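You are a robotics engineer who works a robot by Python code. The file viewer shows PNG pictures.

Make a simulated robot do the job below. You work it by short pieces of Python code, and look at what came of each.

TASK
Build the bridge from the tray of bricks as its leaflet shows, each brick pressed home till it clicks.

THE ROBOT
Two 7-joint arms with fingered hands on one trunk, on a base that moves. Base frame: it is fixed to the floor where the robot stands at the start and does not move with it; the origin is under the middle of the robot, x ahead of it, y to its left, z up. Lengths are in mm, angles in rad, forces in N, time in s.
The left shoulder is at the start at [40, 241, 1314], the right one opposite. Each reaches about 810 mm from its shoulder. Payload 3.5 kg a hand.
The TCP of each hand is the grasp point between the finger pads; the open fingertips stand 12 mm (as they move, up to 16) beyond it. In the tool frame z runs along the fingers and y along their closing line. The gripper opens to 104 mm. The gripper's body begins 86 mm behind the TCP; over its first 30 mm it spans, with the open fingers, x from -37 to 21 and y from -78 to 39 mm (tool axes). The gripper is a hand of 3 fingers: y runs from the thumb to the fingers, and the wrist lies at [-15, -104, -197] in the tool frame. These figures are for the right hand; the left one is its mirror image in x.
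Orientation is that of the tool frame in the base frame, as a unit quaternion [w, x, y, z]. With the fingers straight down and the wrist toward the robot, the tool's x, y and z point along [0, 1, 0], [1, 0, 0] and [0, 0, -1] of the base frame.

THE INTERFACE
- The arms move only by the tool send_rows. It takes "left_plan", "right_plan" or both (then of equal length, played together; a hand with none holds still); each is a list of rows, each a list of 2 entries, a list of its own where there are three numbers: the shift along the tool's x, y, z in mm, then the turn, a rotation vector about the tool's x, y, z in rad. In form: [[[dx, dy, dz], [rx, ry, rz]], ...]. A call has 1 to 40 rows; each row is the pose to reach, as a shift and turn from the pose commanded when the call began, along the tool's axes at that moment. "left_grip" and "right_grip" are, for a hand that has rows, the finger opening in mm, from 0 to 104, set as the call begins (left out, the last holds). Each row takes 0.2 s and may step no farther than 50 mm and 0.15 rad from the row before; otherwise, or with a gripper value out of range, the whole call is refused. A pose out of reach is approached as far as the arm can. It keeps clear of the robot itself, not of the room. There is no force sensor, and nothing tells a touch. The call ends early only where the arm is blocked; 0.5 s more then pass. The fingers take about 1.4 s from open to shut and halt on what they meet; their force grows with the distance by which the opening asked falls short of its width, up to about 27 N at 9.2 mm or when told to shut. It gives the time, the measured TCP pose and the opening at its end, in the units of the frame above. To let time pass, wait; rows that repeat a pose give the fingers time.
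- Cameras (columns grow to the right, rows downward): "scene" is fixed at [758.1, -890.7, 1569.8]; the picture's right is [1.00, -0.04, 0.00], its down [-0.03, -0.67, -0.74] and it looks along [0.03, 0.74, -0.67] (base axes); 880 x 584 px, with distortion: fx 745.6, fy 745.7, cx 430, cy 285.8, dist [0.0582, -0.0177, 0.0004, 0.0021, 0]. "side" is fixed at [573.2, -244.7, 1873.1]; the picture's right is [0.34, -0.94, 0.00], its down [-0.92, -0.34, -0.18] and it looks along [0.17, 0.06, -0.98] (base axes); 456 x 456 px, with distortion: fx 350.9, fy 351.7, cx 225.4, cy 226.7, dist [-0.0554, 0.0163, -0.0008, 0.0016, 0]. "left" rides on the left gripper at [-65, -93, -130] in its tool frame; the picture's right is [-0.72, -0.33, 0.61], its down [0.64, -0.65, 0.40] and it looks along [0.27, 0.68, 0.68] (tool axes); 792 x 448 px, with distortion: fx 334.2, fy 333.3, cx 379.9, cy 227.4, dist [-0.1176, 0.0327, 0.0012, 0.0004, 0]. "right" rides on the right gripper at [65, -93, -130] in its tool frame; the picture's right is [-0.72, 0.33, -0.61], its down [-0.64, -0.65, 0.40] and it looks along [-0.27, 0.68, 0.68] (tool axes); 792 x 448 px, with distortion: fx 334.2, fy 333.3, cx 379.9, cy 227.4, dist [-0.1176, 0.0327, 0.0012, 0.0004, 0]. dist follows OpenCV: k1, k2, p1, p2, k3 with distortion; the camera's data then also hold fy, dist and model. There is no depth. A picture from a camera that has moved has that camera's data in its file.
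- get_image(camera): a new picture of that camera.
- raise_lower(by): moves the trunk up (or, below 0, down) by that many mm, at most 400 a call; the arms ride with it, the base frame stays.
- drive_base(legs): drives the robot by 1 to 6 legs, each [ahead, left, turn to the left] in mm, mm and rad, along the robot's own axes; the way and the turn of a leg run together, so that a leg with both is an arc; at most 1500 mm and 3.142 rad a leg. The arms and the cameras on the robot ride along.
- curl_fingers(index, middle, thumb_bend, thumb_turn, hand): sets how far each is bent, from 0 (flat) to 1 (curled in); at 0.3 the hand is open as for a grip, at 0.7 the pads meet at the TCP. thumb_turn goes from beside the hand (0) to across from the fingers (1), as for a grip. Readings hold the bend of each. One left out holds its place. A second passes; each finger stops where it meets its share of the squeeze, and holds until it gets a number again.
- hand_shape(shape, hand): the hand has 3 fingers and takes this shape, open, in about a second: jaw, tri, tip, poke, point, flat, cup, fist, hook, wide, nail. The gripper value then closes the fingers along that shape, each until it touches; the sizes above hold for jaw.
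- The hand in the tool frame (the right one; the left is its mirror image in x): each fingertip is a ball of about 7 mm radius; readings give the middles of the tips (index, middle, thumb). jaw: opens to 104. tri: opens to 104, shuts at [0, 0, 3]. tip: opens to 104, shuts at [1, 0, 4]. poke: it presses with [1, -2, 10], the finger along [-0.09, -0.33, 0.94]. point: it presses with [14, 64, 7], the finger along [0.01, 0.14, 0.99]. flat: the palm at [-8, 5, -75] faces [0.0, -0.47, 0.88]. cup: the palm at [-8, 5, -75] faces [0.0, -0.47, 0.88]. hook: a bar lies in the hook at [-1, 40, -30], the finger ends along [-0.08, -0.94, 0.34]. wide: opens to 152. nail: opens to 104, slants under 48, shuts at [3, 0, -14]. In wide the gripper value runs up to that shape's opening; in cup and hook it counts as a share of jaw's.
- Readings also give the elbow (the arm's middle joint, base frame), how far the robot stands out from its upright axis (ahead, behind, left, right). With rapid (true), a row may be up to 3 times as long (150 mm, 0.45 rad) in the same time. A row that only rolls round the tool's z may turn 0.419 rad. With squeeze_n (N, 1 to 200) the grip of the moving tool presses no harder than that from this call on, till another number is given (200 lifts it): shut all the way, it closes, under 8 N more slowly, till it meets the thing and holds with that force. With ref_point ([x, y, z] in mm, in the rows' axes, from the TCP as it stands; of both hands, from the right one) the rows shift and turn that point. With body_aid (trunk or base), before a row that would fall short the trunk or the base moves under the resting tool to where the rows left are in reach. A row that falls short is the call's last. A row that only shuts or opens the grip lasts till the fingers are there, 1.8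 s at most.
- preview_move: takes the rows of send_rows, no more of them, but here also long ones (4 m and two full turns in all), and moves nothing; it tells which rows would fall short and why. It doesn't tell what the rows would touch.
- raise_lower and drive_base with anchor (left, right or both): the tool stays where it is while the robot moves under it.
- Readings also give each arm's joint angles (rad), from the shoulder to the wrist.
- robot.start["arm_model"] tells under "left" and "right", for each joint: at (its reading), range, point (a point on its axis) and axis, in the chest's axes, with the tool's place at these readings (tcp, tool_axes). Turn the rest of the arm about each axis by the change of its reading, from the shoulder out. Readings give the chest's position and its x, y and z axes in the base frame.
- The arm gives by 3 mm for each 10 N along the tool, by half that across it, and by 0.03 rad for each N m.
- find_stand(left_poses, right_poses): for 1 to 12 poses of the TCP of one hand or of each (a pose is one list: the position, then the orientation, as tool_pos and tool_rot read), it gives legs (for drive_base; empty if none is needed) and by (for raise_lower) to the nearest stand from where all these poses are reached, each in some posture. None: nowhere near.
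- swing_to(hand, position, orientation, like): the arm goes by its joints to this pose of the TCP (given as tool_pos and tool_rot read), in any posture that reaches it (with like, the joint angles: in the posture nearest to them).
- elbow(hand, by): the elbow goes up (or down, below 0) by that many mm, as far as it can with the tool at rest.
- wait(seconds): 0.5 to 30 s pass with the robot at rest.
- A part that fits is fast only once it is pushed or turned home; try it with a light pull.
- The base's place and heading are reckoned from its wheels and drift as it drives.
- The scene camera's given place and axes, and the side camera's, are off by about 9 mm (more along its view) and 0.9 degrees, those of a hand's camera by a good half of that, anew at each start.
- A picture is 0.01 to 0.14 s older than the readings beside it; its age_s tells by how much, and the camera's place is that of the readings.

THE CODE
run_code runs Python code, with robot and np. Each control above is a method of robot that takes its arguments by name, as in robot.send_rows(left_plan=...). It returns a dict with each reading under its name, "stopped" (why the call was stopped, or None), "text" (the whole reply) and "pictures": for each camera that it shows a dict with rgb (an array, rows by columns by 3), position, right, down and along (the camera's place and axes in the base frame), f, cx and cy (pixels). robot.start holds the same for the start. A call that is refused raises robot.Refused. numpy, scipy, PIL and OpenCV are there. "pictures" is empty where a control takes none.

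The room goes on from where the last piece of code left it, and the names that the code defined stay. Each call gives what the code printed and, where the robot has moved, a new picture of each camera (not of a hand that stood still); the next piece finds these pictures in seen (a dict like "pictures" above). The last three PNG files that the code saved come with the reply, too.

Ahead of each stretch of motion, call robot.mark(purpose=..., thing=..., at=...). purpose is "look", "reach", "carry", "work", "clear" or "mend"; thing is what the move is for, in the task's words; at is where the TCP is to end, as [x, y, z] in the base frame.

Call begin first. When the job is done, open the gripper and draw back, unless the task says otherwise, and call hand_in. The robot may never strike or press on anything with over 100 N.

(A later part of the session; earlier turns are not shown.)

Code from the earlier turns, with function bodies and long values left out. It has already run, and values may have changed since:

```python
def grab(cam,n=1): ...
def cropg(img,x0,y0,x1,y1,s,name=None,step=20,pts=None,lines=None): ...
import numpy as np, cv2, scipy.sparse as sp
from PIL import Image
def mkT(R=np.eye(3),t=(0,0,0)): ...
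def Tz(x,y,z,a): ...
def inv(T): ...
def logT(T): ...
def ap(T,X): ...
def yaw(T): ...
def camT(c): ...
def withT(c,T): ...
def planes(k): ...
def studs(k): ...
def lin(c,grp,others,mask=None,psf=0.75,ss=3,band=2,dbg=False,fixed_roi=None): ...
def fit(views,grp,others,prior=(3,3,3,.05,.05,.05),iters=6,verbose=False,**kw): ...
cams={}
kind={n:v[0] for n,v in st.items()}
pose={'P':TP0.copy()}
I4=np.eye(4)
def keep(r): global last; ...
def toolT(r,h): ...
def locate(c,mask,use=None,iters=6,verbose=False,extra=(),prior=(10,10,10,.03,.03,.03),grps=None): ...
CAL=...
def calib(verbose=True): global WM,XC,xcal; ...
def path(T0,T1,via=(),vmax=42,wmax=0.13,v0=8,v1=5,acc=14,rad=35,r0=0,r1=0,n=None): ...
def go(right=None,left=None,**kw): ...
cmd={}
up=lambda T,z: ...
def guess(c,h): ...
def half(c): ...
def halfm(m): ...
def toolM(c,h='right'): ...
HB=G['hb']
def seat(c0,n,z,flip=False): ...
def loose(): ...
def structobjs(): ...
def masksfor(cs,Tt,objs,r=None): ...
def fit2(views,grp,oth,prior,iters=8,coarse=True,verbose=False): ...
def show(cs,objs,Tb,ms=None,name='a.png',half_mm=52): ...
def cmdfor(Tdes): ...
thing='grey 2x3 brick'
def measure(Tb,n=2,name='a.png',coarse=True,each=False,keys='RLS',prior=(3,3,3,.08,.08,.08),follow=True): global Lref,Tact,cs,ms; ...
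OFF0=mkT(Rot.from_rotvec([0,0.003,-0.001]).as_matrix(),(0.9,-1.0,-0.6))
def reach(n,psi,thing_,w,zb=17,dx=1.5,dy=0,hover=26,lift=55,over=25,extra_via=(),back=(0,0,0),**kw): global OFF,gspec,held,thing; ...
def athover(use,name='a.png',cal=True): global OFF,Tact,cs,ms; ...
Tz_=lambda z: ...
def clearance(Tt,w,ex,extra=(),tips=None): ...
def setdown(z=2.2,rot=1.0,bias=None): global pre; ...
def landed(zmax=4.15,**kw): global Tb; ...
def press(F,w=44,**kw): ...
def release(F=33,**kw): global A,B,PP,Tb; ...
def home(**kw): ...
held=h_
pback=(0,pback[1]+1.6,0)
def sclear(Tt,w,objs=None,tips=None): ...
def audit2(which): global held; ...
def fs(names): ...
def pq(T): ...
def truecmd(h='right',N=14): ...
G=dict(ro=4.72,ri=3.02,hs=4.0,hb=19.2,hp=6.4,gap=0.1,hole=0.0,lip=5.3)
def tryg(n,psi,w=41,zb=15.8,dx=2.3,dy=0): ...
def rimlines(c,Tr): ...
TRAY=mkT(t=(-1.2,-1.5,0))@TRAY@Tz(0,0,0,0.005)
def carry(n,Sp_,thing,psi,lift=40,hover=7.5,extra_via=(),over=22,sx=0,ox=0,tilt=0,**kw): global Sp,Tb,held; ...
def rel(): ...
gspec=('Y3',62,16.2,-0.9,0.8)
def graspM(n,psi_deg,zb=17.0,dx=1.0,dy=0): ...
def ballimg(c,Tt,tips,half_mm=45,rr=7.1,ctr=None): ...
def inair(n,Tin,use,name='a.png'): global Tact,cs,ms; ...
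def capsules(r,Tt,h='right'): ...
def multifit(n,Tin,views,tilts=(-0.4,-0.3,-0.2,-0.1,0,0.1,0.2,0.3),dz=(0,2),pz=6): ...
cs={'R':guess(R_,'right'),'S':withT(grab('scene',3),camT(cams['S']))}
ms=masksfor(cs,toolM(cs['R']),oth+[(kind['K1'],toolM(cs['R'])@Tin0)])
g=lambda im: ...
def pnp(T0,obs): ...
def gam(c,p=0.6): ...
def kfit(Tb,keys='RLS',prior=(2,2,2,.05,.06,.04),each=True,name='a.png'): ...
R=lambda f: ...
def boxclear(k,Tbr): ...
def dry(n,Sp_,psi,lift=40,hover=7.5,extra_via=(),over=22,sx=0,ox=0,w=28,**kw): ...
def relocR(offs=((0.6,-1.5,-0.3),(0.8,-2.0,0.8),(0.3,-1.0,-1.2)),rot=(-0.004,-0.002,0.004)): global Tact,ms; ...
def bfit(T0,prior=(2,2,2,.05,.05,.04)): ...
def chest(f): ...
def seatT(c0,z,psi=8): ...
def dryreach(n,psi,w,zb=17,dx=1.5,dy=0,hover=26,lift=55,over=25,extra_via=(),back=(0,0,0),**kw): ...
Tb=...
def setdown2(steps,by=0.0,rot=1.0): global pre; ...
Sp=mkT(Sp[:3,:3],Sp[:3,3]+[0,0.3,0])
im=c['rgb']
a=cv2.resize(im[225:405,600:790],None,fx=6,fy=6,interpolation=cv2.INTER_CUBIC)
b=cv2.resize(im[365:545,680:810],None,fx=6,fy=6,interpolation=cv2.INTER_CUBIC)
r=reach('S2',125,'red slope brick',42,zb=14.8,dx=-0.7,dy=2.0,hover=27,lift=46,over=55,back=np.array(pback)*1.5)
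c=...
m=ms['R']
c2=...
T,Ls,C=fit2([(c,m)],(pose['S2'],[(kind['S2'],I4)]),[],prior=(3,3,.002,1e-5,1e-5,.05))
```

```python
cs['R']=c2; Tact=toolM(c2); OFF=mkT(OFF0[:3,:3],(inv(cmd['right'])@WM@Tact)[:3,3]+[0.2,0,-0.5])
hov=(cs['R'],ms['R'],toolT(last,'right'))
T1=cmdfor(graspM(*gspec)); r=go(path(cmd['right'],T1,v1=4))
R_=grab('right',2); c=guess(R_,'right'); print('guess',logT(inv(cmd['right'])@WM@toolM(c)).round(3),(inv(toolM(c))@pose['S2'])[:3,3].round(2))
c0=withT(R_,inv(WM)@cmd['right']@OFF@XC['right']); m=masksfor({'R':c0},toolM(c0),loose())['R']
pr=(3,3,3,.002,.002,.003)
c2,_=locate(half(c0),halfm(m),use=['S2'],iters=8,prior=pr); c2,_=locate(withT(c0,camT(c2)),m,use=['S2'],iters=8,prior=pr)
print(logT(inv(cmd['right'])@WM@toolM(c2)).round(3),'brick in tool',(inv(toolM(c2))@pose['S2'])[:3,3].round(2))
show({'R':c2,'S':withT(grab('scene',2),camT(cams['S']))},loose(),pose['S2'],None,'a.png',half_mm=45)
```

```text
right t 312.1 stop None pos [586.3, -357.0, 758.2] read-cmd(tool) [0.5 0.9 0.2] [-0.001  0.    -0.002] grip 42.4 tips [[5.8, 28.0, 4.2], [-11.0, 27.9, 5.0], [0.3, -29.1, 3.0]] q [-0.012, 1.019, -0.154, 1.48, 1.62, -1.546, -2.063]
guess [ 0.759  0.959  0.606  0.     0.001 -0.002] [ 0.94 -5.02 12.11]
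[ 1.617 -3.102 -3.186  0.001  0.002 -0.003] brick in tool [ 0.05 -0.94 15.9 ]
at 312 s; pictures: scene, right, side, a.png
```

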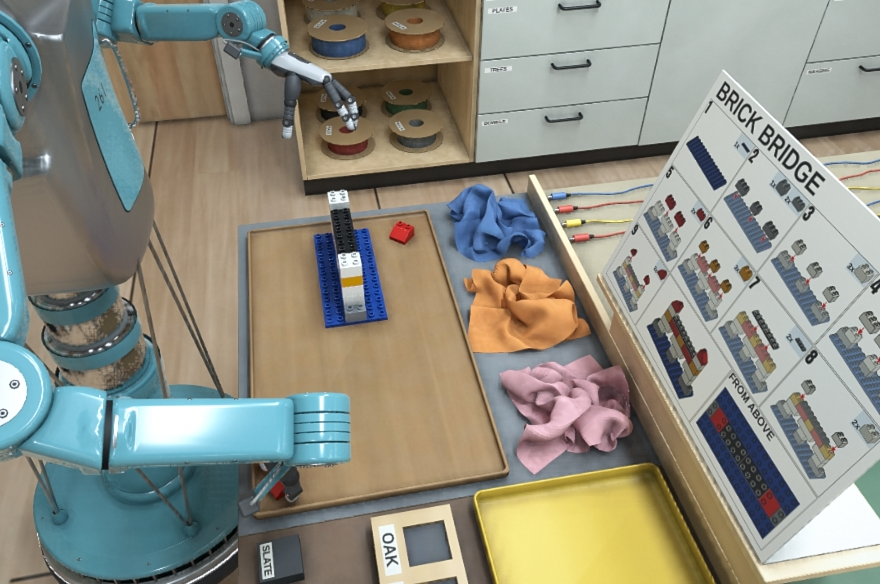

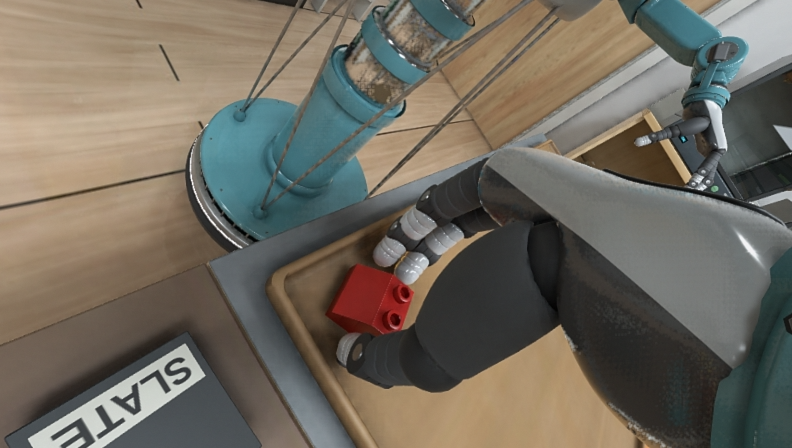

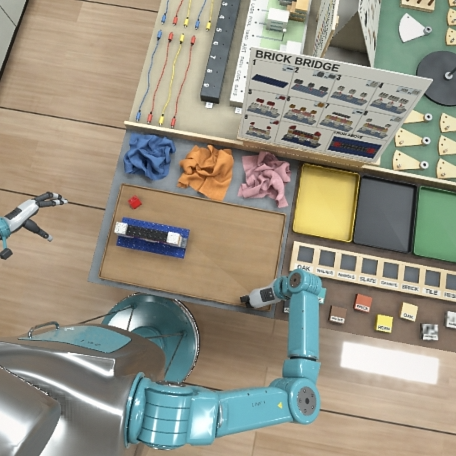

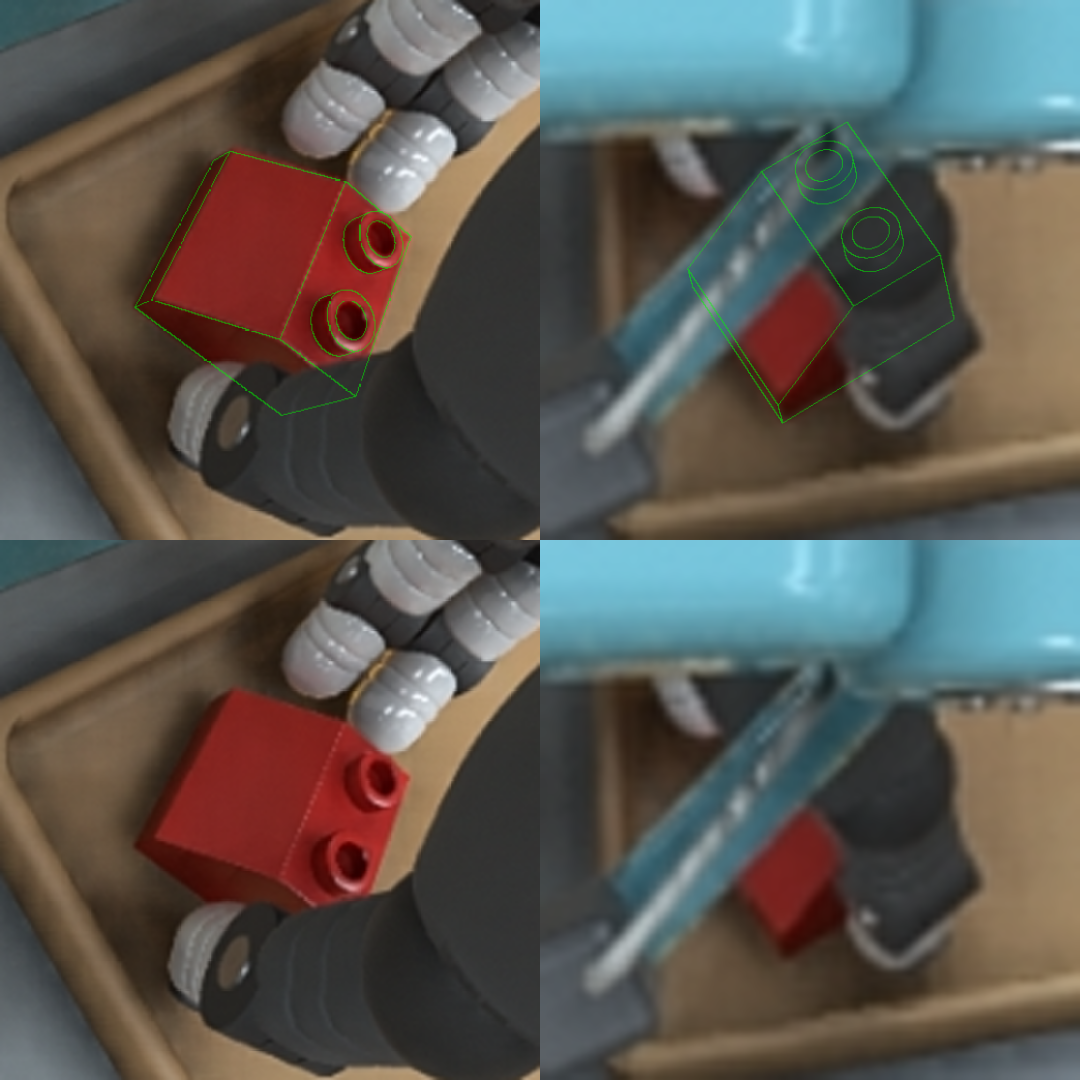

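```python
r=go([cmd['right']@mkT(t=(-0.6,-0.2,1.5))])
r=go([cmd['right']],right_grip=24,squeeze_n=200)
Tt_=toolM(c2)@mkT(t=(-0.6,-0.2,1.4))
def selffit(n,Tt_,starts,prior=(1.5,1.0,1.5,.04,.04,.04)):
    R_=grab('right',3); c=withT(R_,Tt_@XC['right']); oth=structobjs()+[(kind[m],pose[m]) for m in pose if m not in ('P',n)]; out=[]
    Rb=(inv(Tt_)@pose[n])[:3,:3]
    for p in starts:
        T0=Tt_@mkT(Rb,p); m=masksfor({'R':c},Tt_,oth+[(kind[n],T0)])['R']
        T,Ls,C=fit2([(c,m)],(T0,[(kind[n],I4)]),oth,prior=prior,iters=10,coarse=False); Ti=inv(Tt_)@T
        out.append((Ls[0]['cost'],T)); print(p,Ti[:3,3].round(2),Ti[:3,2].round(3),round(((yaw(Ti)+np.pi/4)%(np.pi/2))-np.pi/4,3),round(Ls[0]['cost'],2))
    T=min(out,key=lambda o:o[0])[1]; show({'R':c},oth+[(kind[n],T)],T,None,'a.png',half_mm=40); return inv(Tt_)@T
Tin=selffit('S2',Tt_,[(0.6,-0.7,14.5),(0.6,0.5,14.5),(0.6,-1.8,14.5),(0,-0.7,13.3)])
```

```text
right t 312.7 stop None pos [586.8, -357.2, 757.7] read-cmd(tool) [ 0.8  0.6 -0.8] [ 0.001  0.001 -0.002] grip 42.3 tips [[5.8, 28.0, 4.2], [-11.0, 27.9, 5.0], [0.5, -29.0, 2.2]] q [-0.005, 1.016, -0.157, 1.473, 1.616, -1.548, -2.065]
right t 313.5 stop None pos [587.5, -356.3, 759.2] read-cmd(tool) [-0.3  0.9 -2.3] [-0.003 -0.    -0.002] grip 28.4 tips [[6.5, 24.1, 5.2], [-11.4, 21.0, 4.7], [-0.3, -22.9, 2.9]] q [-0.003, 1.016, -0.157, 1.475, 1.618, -1.55, -2.063]
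(0.6, -0.7, 14.5) [ 0.76  1.17 14.78] [ 0.001 -0.007 -1.   ] 0.019 0.14
(0.6, 0.5, 14.5) [ 0.74  1.18 14.85] [ 0.    -0.006 -1.   ] 0.019 0.15
(0.6, -1.8, 14.5) [ 0.8   0.93 14.64] [ 0.002 -0.    -1.   ] 0.021 0.14
(0, -0.7, 13.3) [ 0.74  0.87 14.64] [ 0.006  0.003 -1.   ] 0.024 0.15
at 313 s; pictures: scene, right, side, a.png
```

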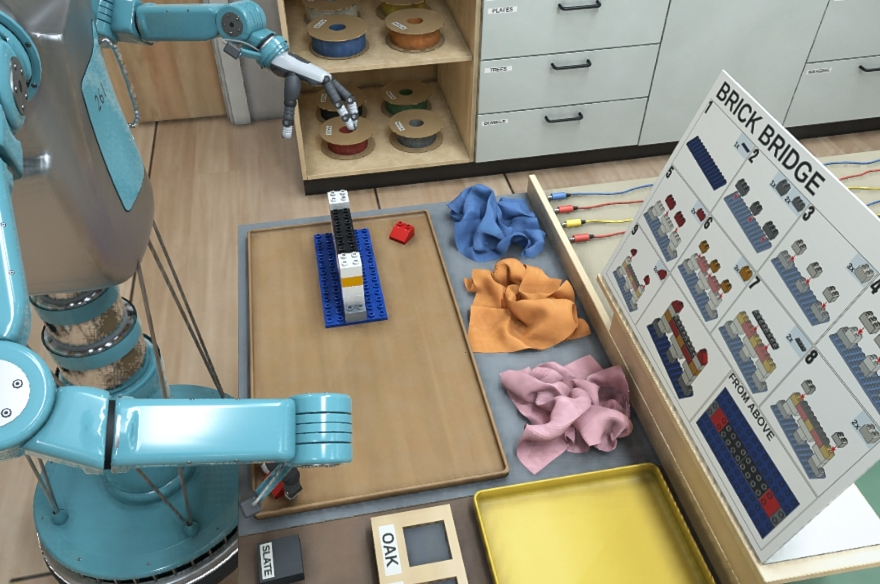

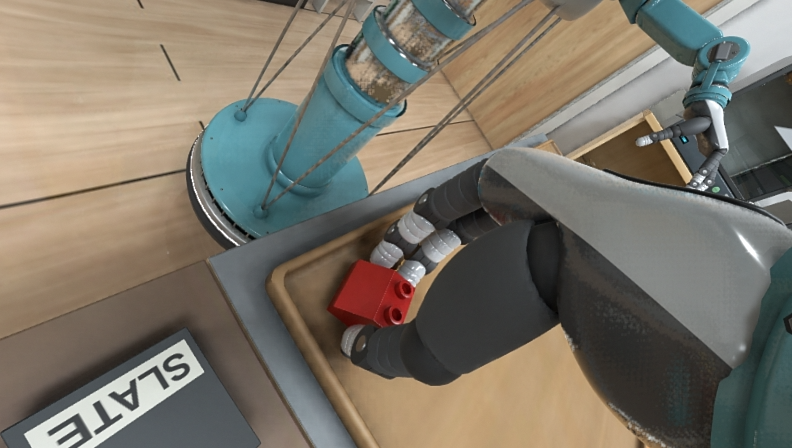

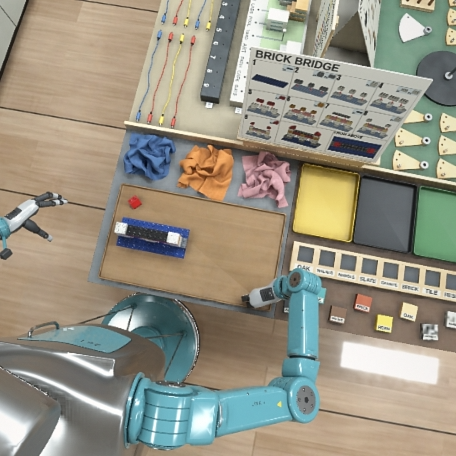

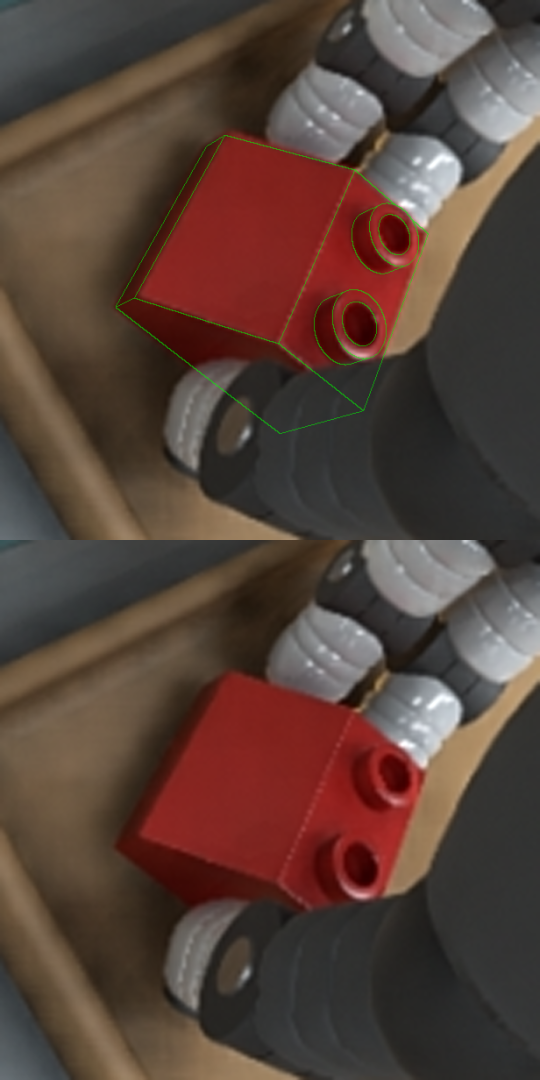

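```python
sS2=seat(11,2,5*HB)@Tz(0.1,-0.1,0,0)
robot.mark(purpose='carry',thing=thing,at=ap(WM@pose['P']@sS2,(0,0,18)).round().tolist())
T1=cmd['right'].copy()
r=go([up(T1,z) for z in (2,4,8,16)])
Tin=selffit('S2',up(Tt_,15),[(0.7,0.5,15),(0.7,-0.8,15),(0.7,-0.8,16.5),(0.7,-0.8,18)])
```

```text
right t 314.8 stop None pos [587.5, -357.9, 773.3] read-cmd(tool) [ 0.6 -0.4 -0.4] [ 0.001  0.001 -0.002] grip 27.1 tips [[5.9, 19.8, 4.0], [-10.6, 19.3, 4.6], [0.0, -22.4, 2.8]] q [-0.031, 1.047, -0.126, 1.524, 1.644, -1.555, -2.032]
(0.7, 0.5, 15) [ 1.55  0.86 13.29] [-0.012  0.012 -1.   ] 0.049 0.15
(0.7, -0.8, 15) [ 0.25  0.97 17.81] [ 0.011  0.008 -1.   ] 0.045 0.2
(0.7, -0.8, 16.5) [ 0.13  1.07 17.96] [ 0.02   0.005 -1.   ] 0.041 0.19
(0.7, -0.8, 18) [ 0.13  1.2  17.68] [ 0.034 -0.017 -0.999] 0.036 0.17
at 315 s; pictures: scene, right, side, a.png
```

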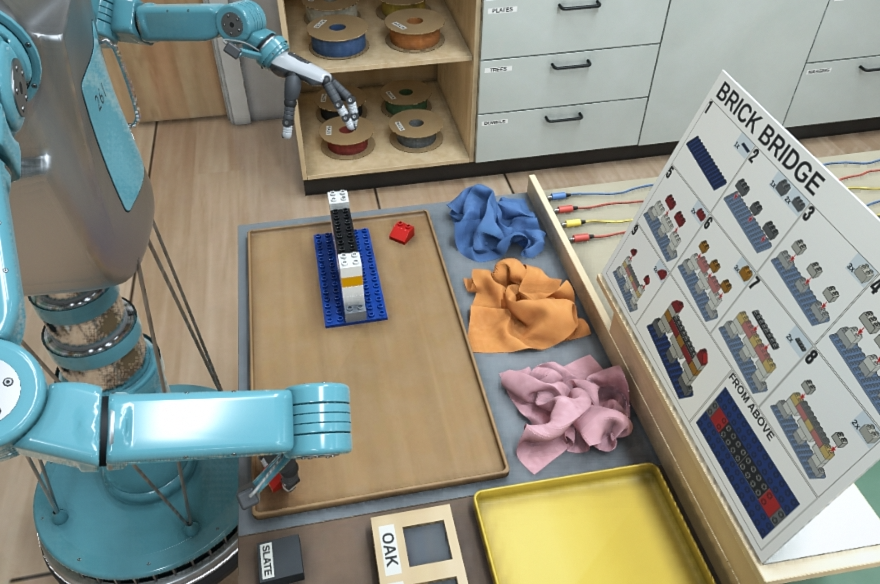

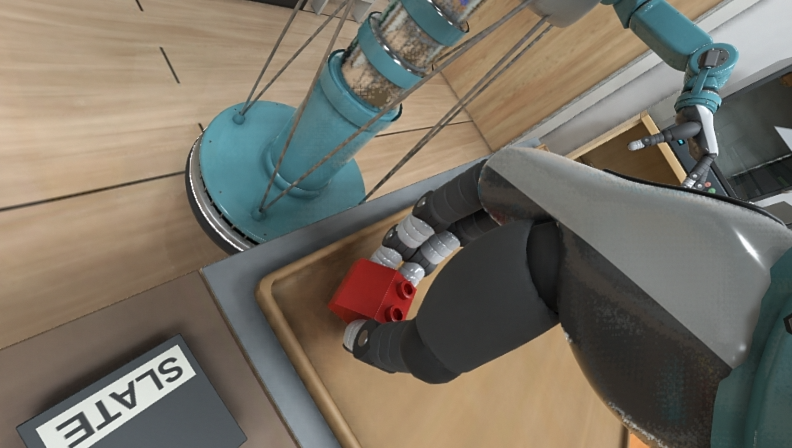

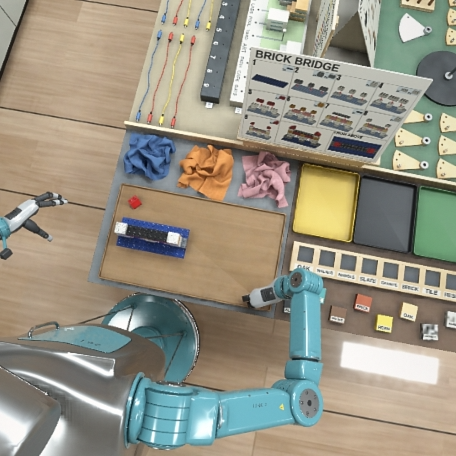

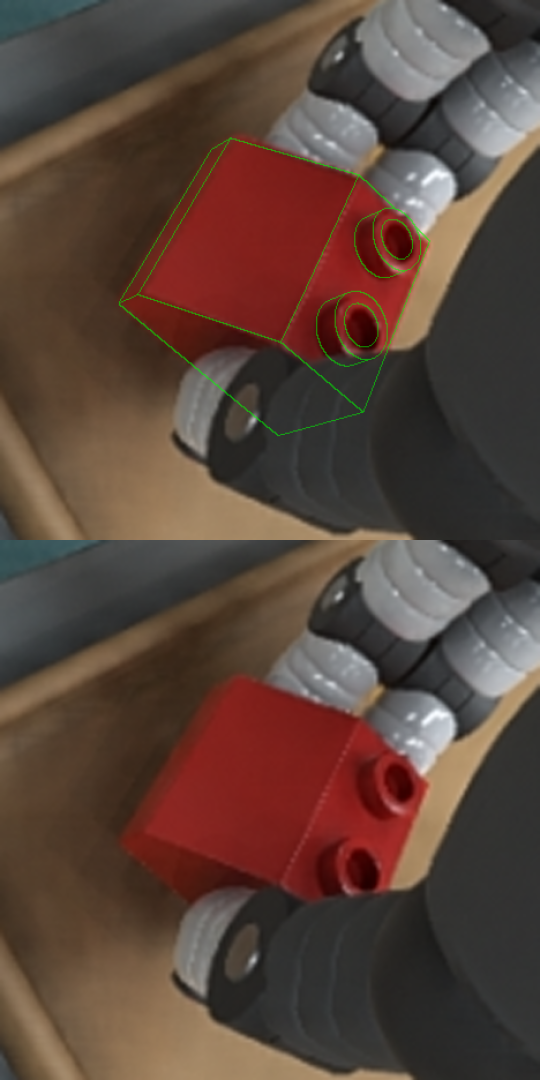

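```python
Tin[:3,3]+=[0.3,-0.6,-0.8]
OFF=mkT(OFF0[:3,:3],(0.4,-1.2,0.8))
dry('S2',sS2,8,lift=85,hover=9.5,over=30,sx=0,ox=0,v1=3,r1=20,extra_via=[np.array([622,-110,897.])])
```

```text
psi 12.7 every row is in reach
[ 588. -357.  788.] 125.0 brick 99 hand 240.2
[ 588. -357.  816.] 122.0 brick 99 hand 245.3
[ 589. -347.  852.] 115.0 brick 99 hand 239.0
[ 594. -314.  865.] 108.0 brick 99 hand 206.6
[ 598. -282.  870.] 101.0 brick 99 hand 175.5
[ 602. -251.  875.] 94.0 brick 99 hand 147.8
[ 606. -223.  879.] 86.0 brick 99 hand 122.5
[ 610. -195.  884.] 79.0 brick 99 hand 98.1
[ 614. -167.  888.] 72.0 brick 92.5 hand 76.1
[ 618. -140.  892.] 65.0 brick 68.9 hand 57.0
[ 621. -113.  896.] 58.0 brick 49.3 hand 41.9
[624. -84. 897.] 50.0 brick 35.9 hand 32.9
[625. -55. 898.] 43.0 brick 32.5 hand 32.9
[627. -24. 899.] 36.0 brick 34.8 hand 36.6
[629.   9. 899.] 29.0 brick 46.4 hand 47.0
[632.  46. 900.] 22.0 brick 42.9 hand 45.9
[634.  80. 900.] 16.0 brick 34.5 hand 35.2
[635. 101. 891.] 13.0 brick 25.5 hand 26.4
[635. 105. 877.] 13.0 brick 11.4 hand 12.5
[635. 105. 871.] 13.0 brick 5.5 hand 6.9
at 315 s; pictures: scene, side
```

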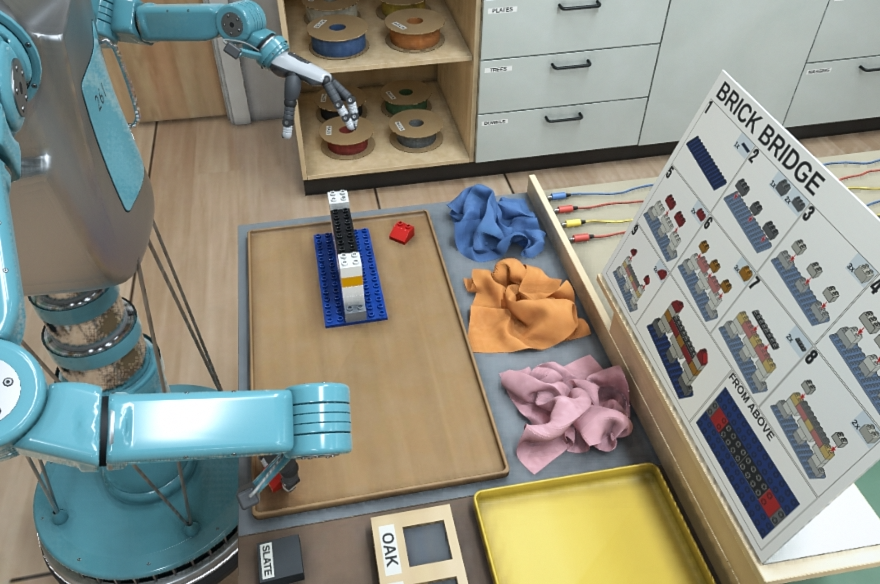

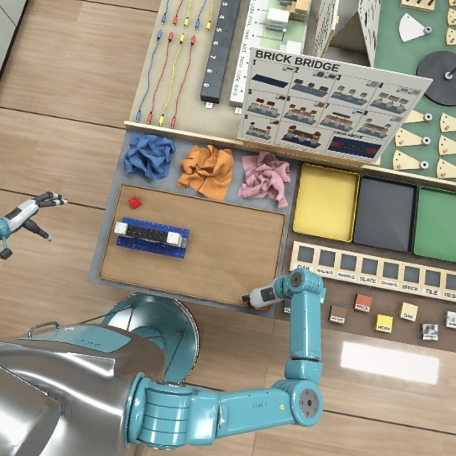

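```python
r=carry('S2',sS2,thing,8,lift=70,hover=9.5,over=25,v1=3,r1=20,extra_via=[np.array([624,-110,891.])])
if r: Tb=measure(Tb,each=True); rel()
```

```text
psi 12.7 rows 20 every row is in reach
right t 319.2 stop None pos [634.6, 104.4, 870.0] read-cmd(tool) [-0.  -0.8  1.4] [ 0.002 -0.004  0.   ] grip 26.4 tips [[5.9, 19.8, 4.0], [-10.6, 19.3, 4.6], [0.0, -22.4, 2.8]] q [0.476, -0.028, -0.89, 1.897, -0.262, -1.737, 0.82]
plate moved [-0.04 -0.03] -0.0002 cost 0.33
actual-cmd (tool) [ 0.19 -0.6   0.44] [ 0.0003 -0.0048  0.0027]
brick vs seat [ 0.25  0.44 10.21] [ 0.005  0.005 -0.018] sd [0.09 0.09 0.07] cost [0.43, 0.69, 0.29]
brick in tool [ 2.38 -0.72 12.12] up [-0.015  0.017 -1.   ] yaw 0.064
   R [ 0.018  0.516 10.015  0.023  0.018 -0.021]
   L [-0.656 -0.306  9.528  0.002 -0.034 -0.007]
   S [ 0.48  -0.107 10.35   0.007  0.012 -0.029]
plate axes: [ 0.25  0.44 10.21] [ 0.005  0.005 -0.018]
at 319 s; pictures: scene, right, side, a.png
```

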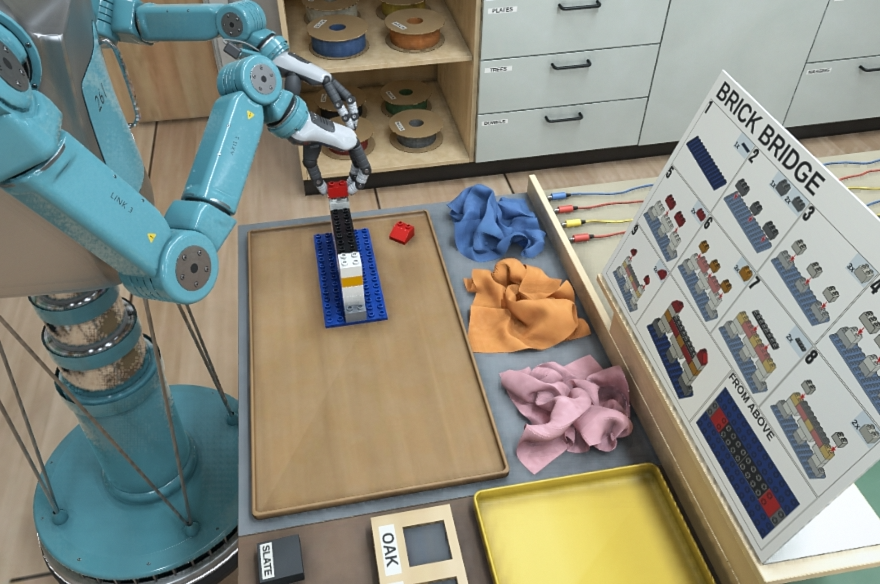

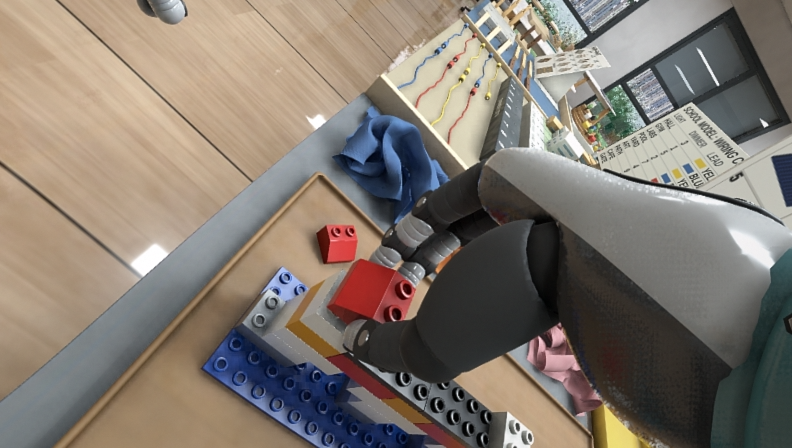

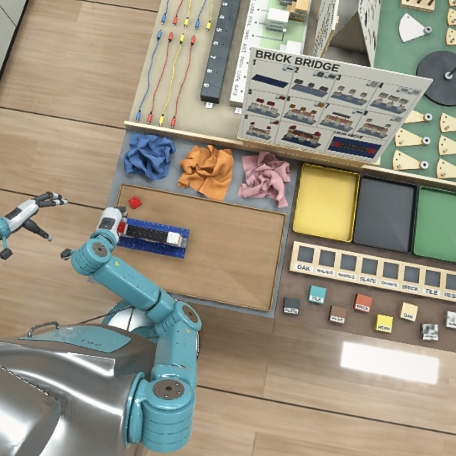

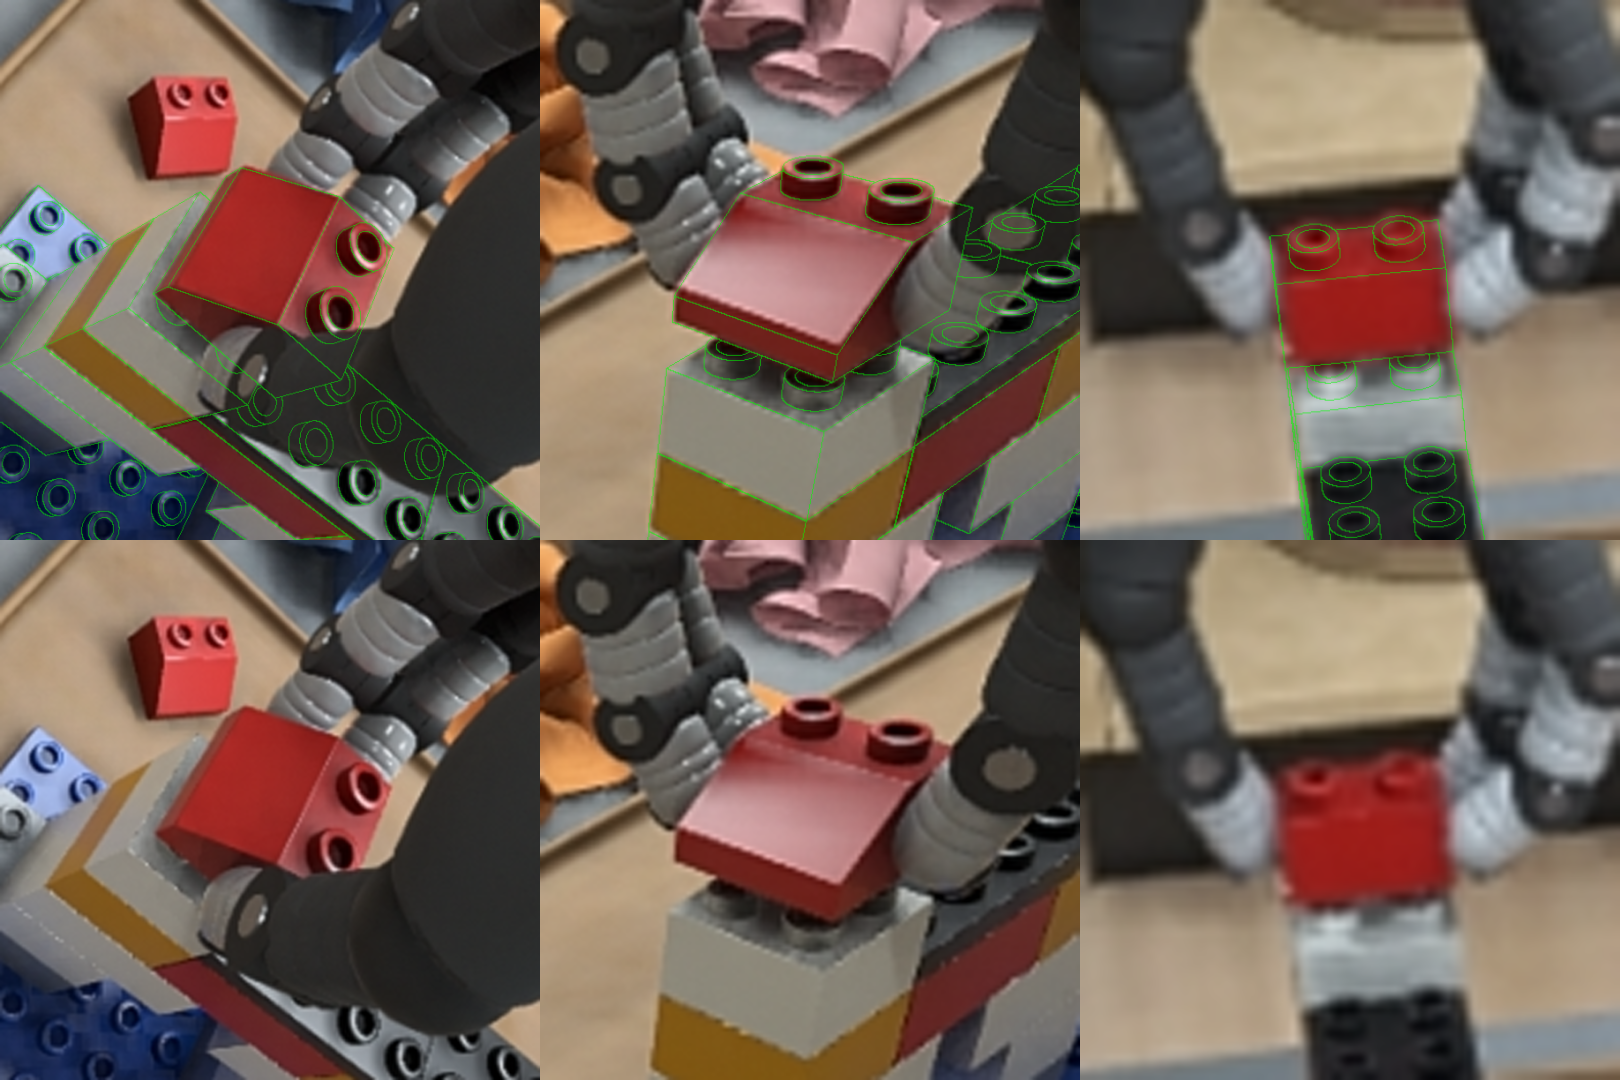

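```python
lip0=G['lip']; res={}
for lip in (4.8,5.3,5.8,6.4,7.0):
    G['lip']=lip
    T,Ls,C=fit([(cs[k],ms[k]) for k in cs],(Tb,[(kind[held],I4)]),structobjs()+loose(),prior=(2,2,2,.05,.05,.05),iters=8)
    res[lip]=T; print(lip,planes(kind['S2'])[-1][0][0].round(3),logT(inv(pose['P']@Sp)@T).round(3),[round(l['cost'],3) for l in Ls if l])
G['lip']=lip0
show(cs,structobjs()+[(kind[held],res[5.3])],res[5.3],None,'a.png',half_mm=28)
audit2(['W1'])
```

```text
4.8 0.671 [ 0.235  0.444 10.188  0.006  0.005 -0.02 ] [0.444, 0.717, 0.291]
5.3 0.658 [ 0.255  0.435 10.201  0.005  0.004 -0.018] [0.434, 0.686, 0.293]
5.8 0.644 [ 0.253  0.45  10.208  0.005  0.004 -0.016] [0.418, 0.682, 0.293]
6.4 0.627 [ 0.177  0.446 10.17   0.005  0.008 -0.014] [0.402, 0.681, 0.291]
7.0 0.609 [ 0.035  0.411 10.076  0.004  0.016 -0.013] [0.399, 0.681, 0.296]
  W1 xyz [ 0.2  -0.03 -0.34] rot [-0.006 -0.051  0.011] sd [0.148 0.004 0.005] [0.19, 0.33, 0.37]
at 319 s; pictures: a.png
```

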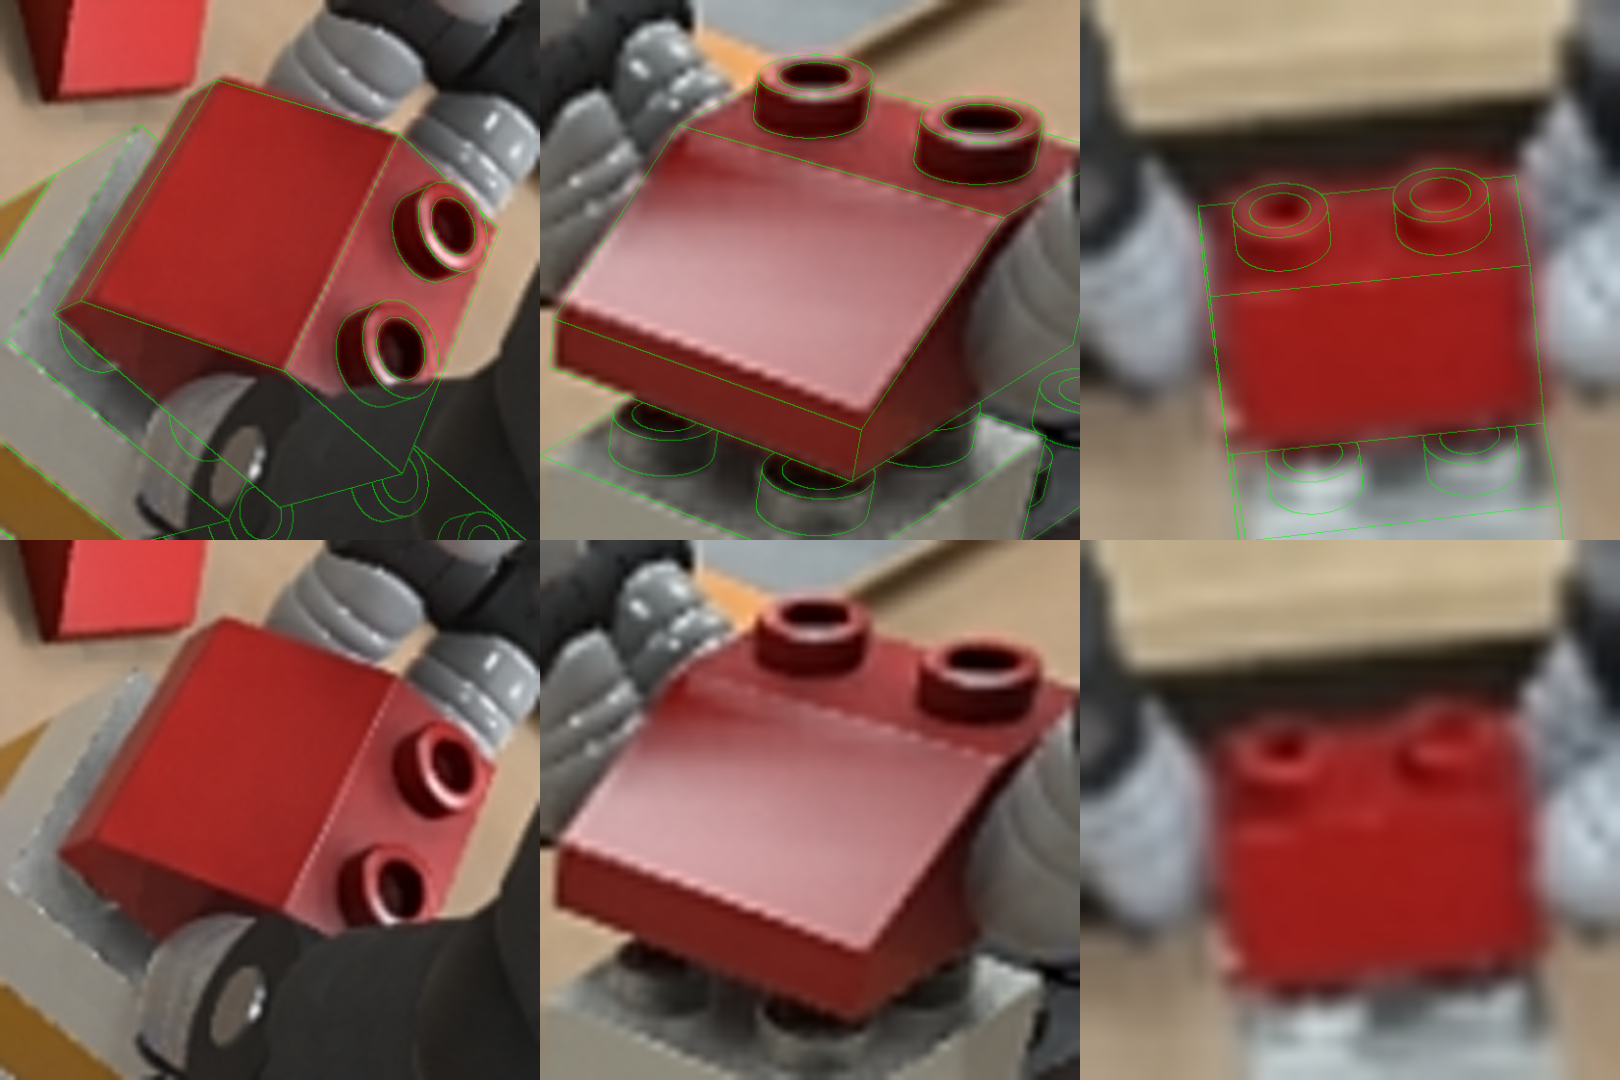

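```python
for lip in (7.0,7.4,7.7,8.0,8.4):
    G['lip']=lip
    T,Ls,C=fit([(cs[k],ms[k]) for k in cs],(res[5.3],[(kind[held],I4)]),structobjs()+loose(),prior=(2,2,2,.05,.05,.05),iters=10)
    res[lip]=T; print(lip,logT(inv(pose['P']@Sp)@T).round(3),[round(l['cost'],3) for l in Ls if l])
G['lip']=7.7
Tb=bfit(res[7.7]); rel()
show(cs,structobjs()+[(kind[held],Tb)],Tb,None,'a.png',half_mm=28)
```

```text
7.0 [ 0.045  0.407 10.079  0.004  0.016 -0.012] [0.4, 0.68, 0.294]
7.4 [-0.088  0.37   9.986  0.004  0.024 -0.012] [0.402, 0.682, 0.298]
7.7 [-0.208  0.346  9.923  0.004  0.033 -0.011] [0.413, 0.694, 0.303]
8.0 [-0.307  0.344  9.865  0.004  0.042 -0.011] [0.426, 0.719, 0.298]
8.4 [-0.459  0.386  9.79   0.007  0.056 -0.011] [0.448, 0.762, 0.3]
brick vs seat [-0.209  0.352  9.927  0.004  0.034 -0.011] [0.41, 0.69, 0.3]
   R [ 0.217  1.41  10.903  0.023  0.034 -0.016]
   L [-1.37   0.127  9.465  0.005  0.052 -0.027]
   S [ 0.066  0.018 10.166  0.01   0.043 -0.024]
plate axes: [-0.21  0.35  9.93] [ 0.004  0.034 -0.011]
at 319 s; pictures: a.png
```

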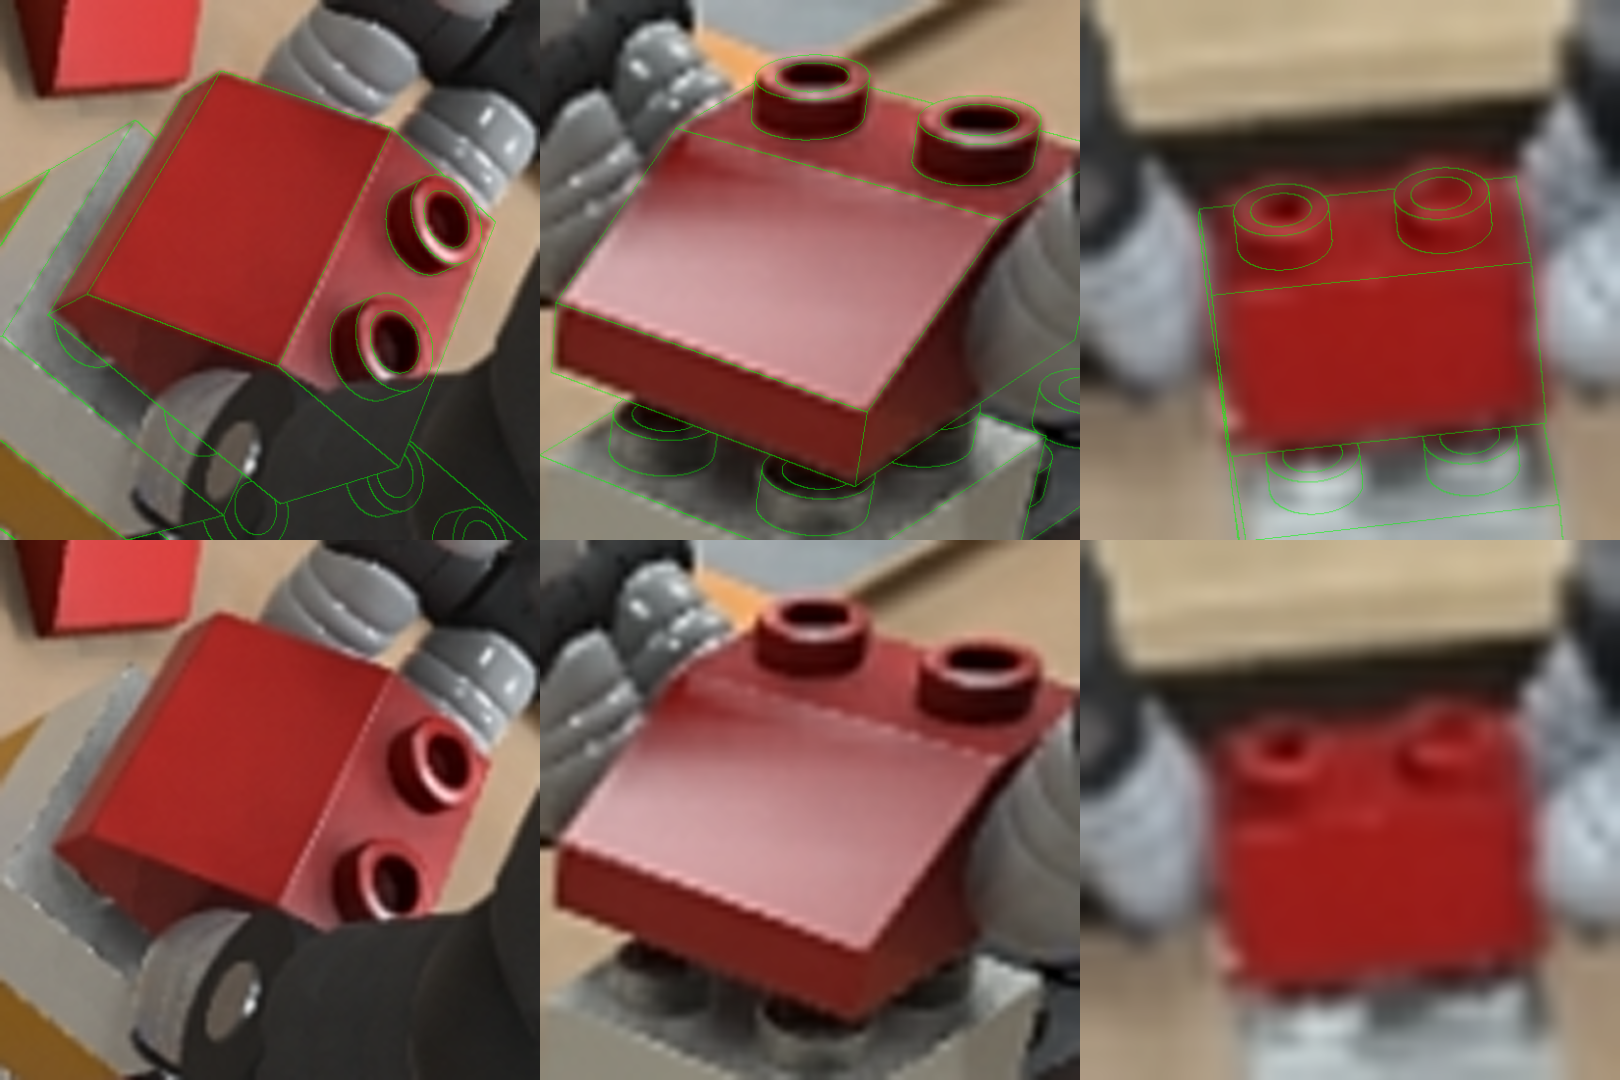

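```python
G['lip']=7.0; Tb=res[7.0]
r=setdown(z=0.8,bias=(0.15,0.3,0))
ok=landed(each=True); rel(); print(ok)
```

```text
bias [0.15 0.3  0.  ]
right t 320.1 stop None pos [636.2, 102.8, 863.3] read-cmd(tool) [-1.6  0.3 -1.2] [0.001 0.002 0.005] grip 26.6 tips [[5.9, 19.8, 4.0], [-10.6, 19.3, 4.6], [0.0, -22.4, 2.8]] q [0.459, -0.009, -0.883, 1.901, -0.255, -1.691, 0.826]
plate moved [-0.06  0.03] 0.0003 cost 0.32
actual-cmd (tool) [-0.96 -0.28 -1.81] [-0.003  -0.0009  0.0056]
brick vs seat [-1.39  0.14  3.99] [ 0.007  0.005 -0.006] sd [0.09 0.09 0.07] cost [0.51, 0.65, 0.26]
brick in tool [ 1.94 -0.99 11.31] up [ 0.005  0.027 -1.   ] yaw 0.061
   R [-1.377  0.509  4.26   0.018  0.015 -0.01 ]
   L [-2.426 -0.564  3.353  0.003  0.001 -0.007]
   S [-1.211 -0.267  4.101 -0.01  -0.003  0.011]
drift [-1.153  0.325 -2.249 -0.003  0.004  0.003]
plate axes: [-1.39  0.14  3.99] [ 0.007  0.005 -0.006]
False
at 320 s; pictures: scene, right, side, a.png
```

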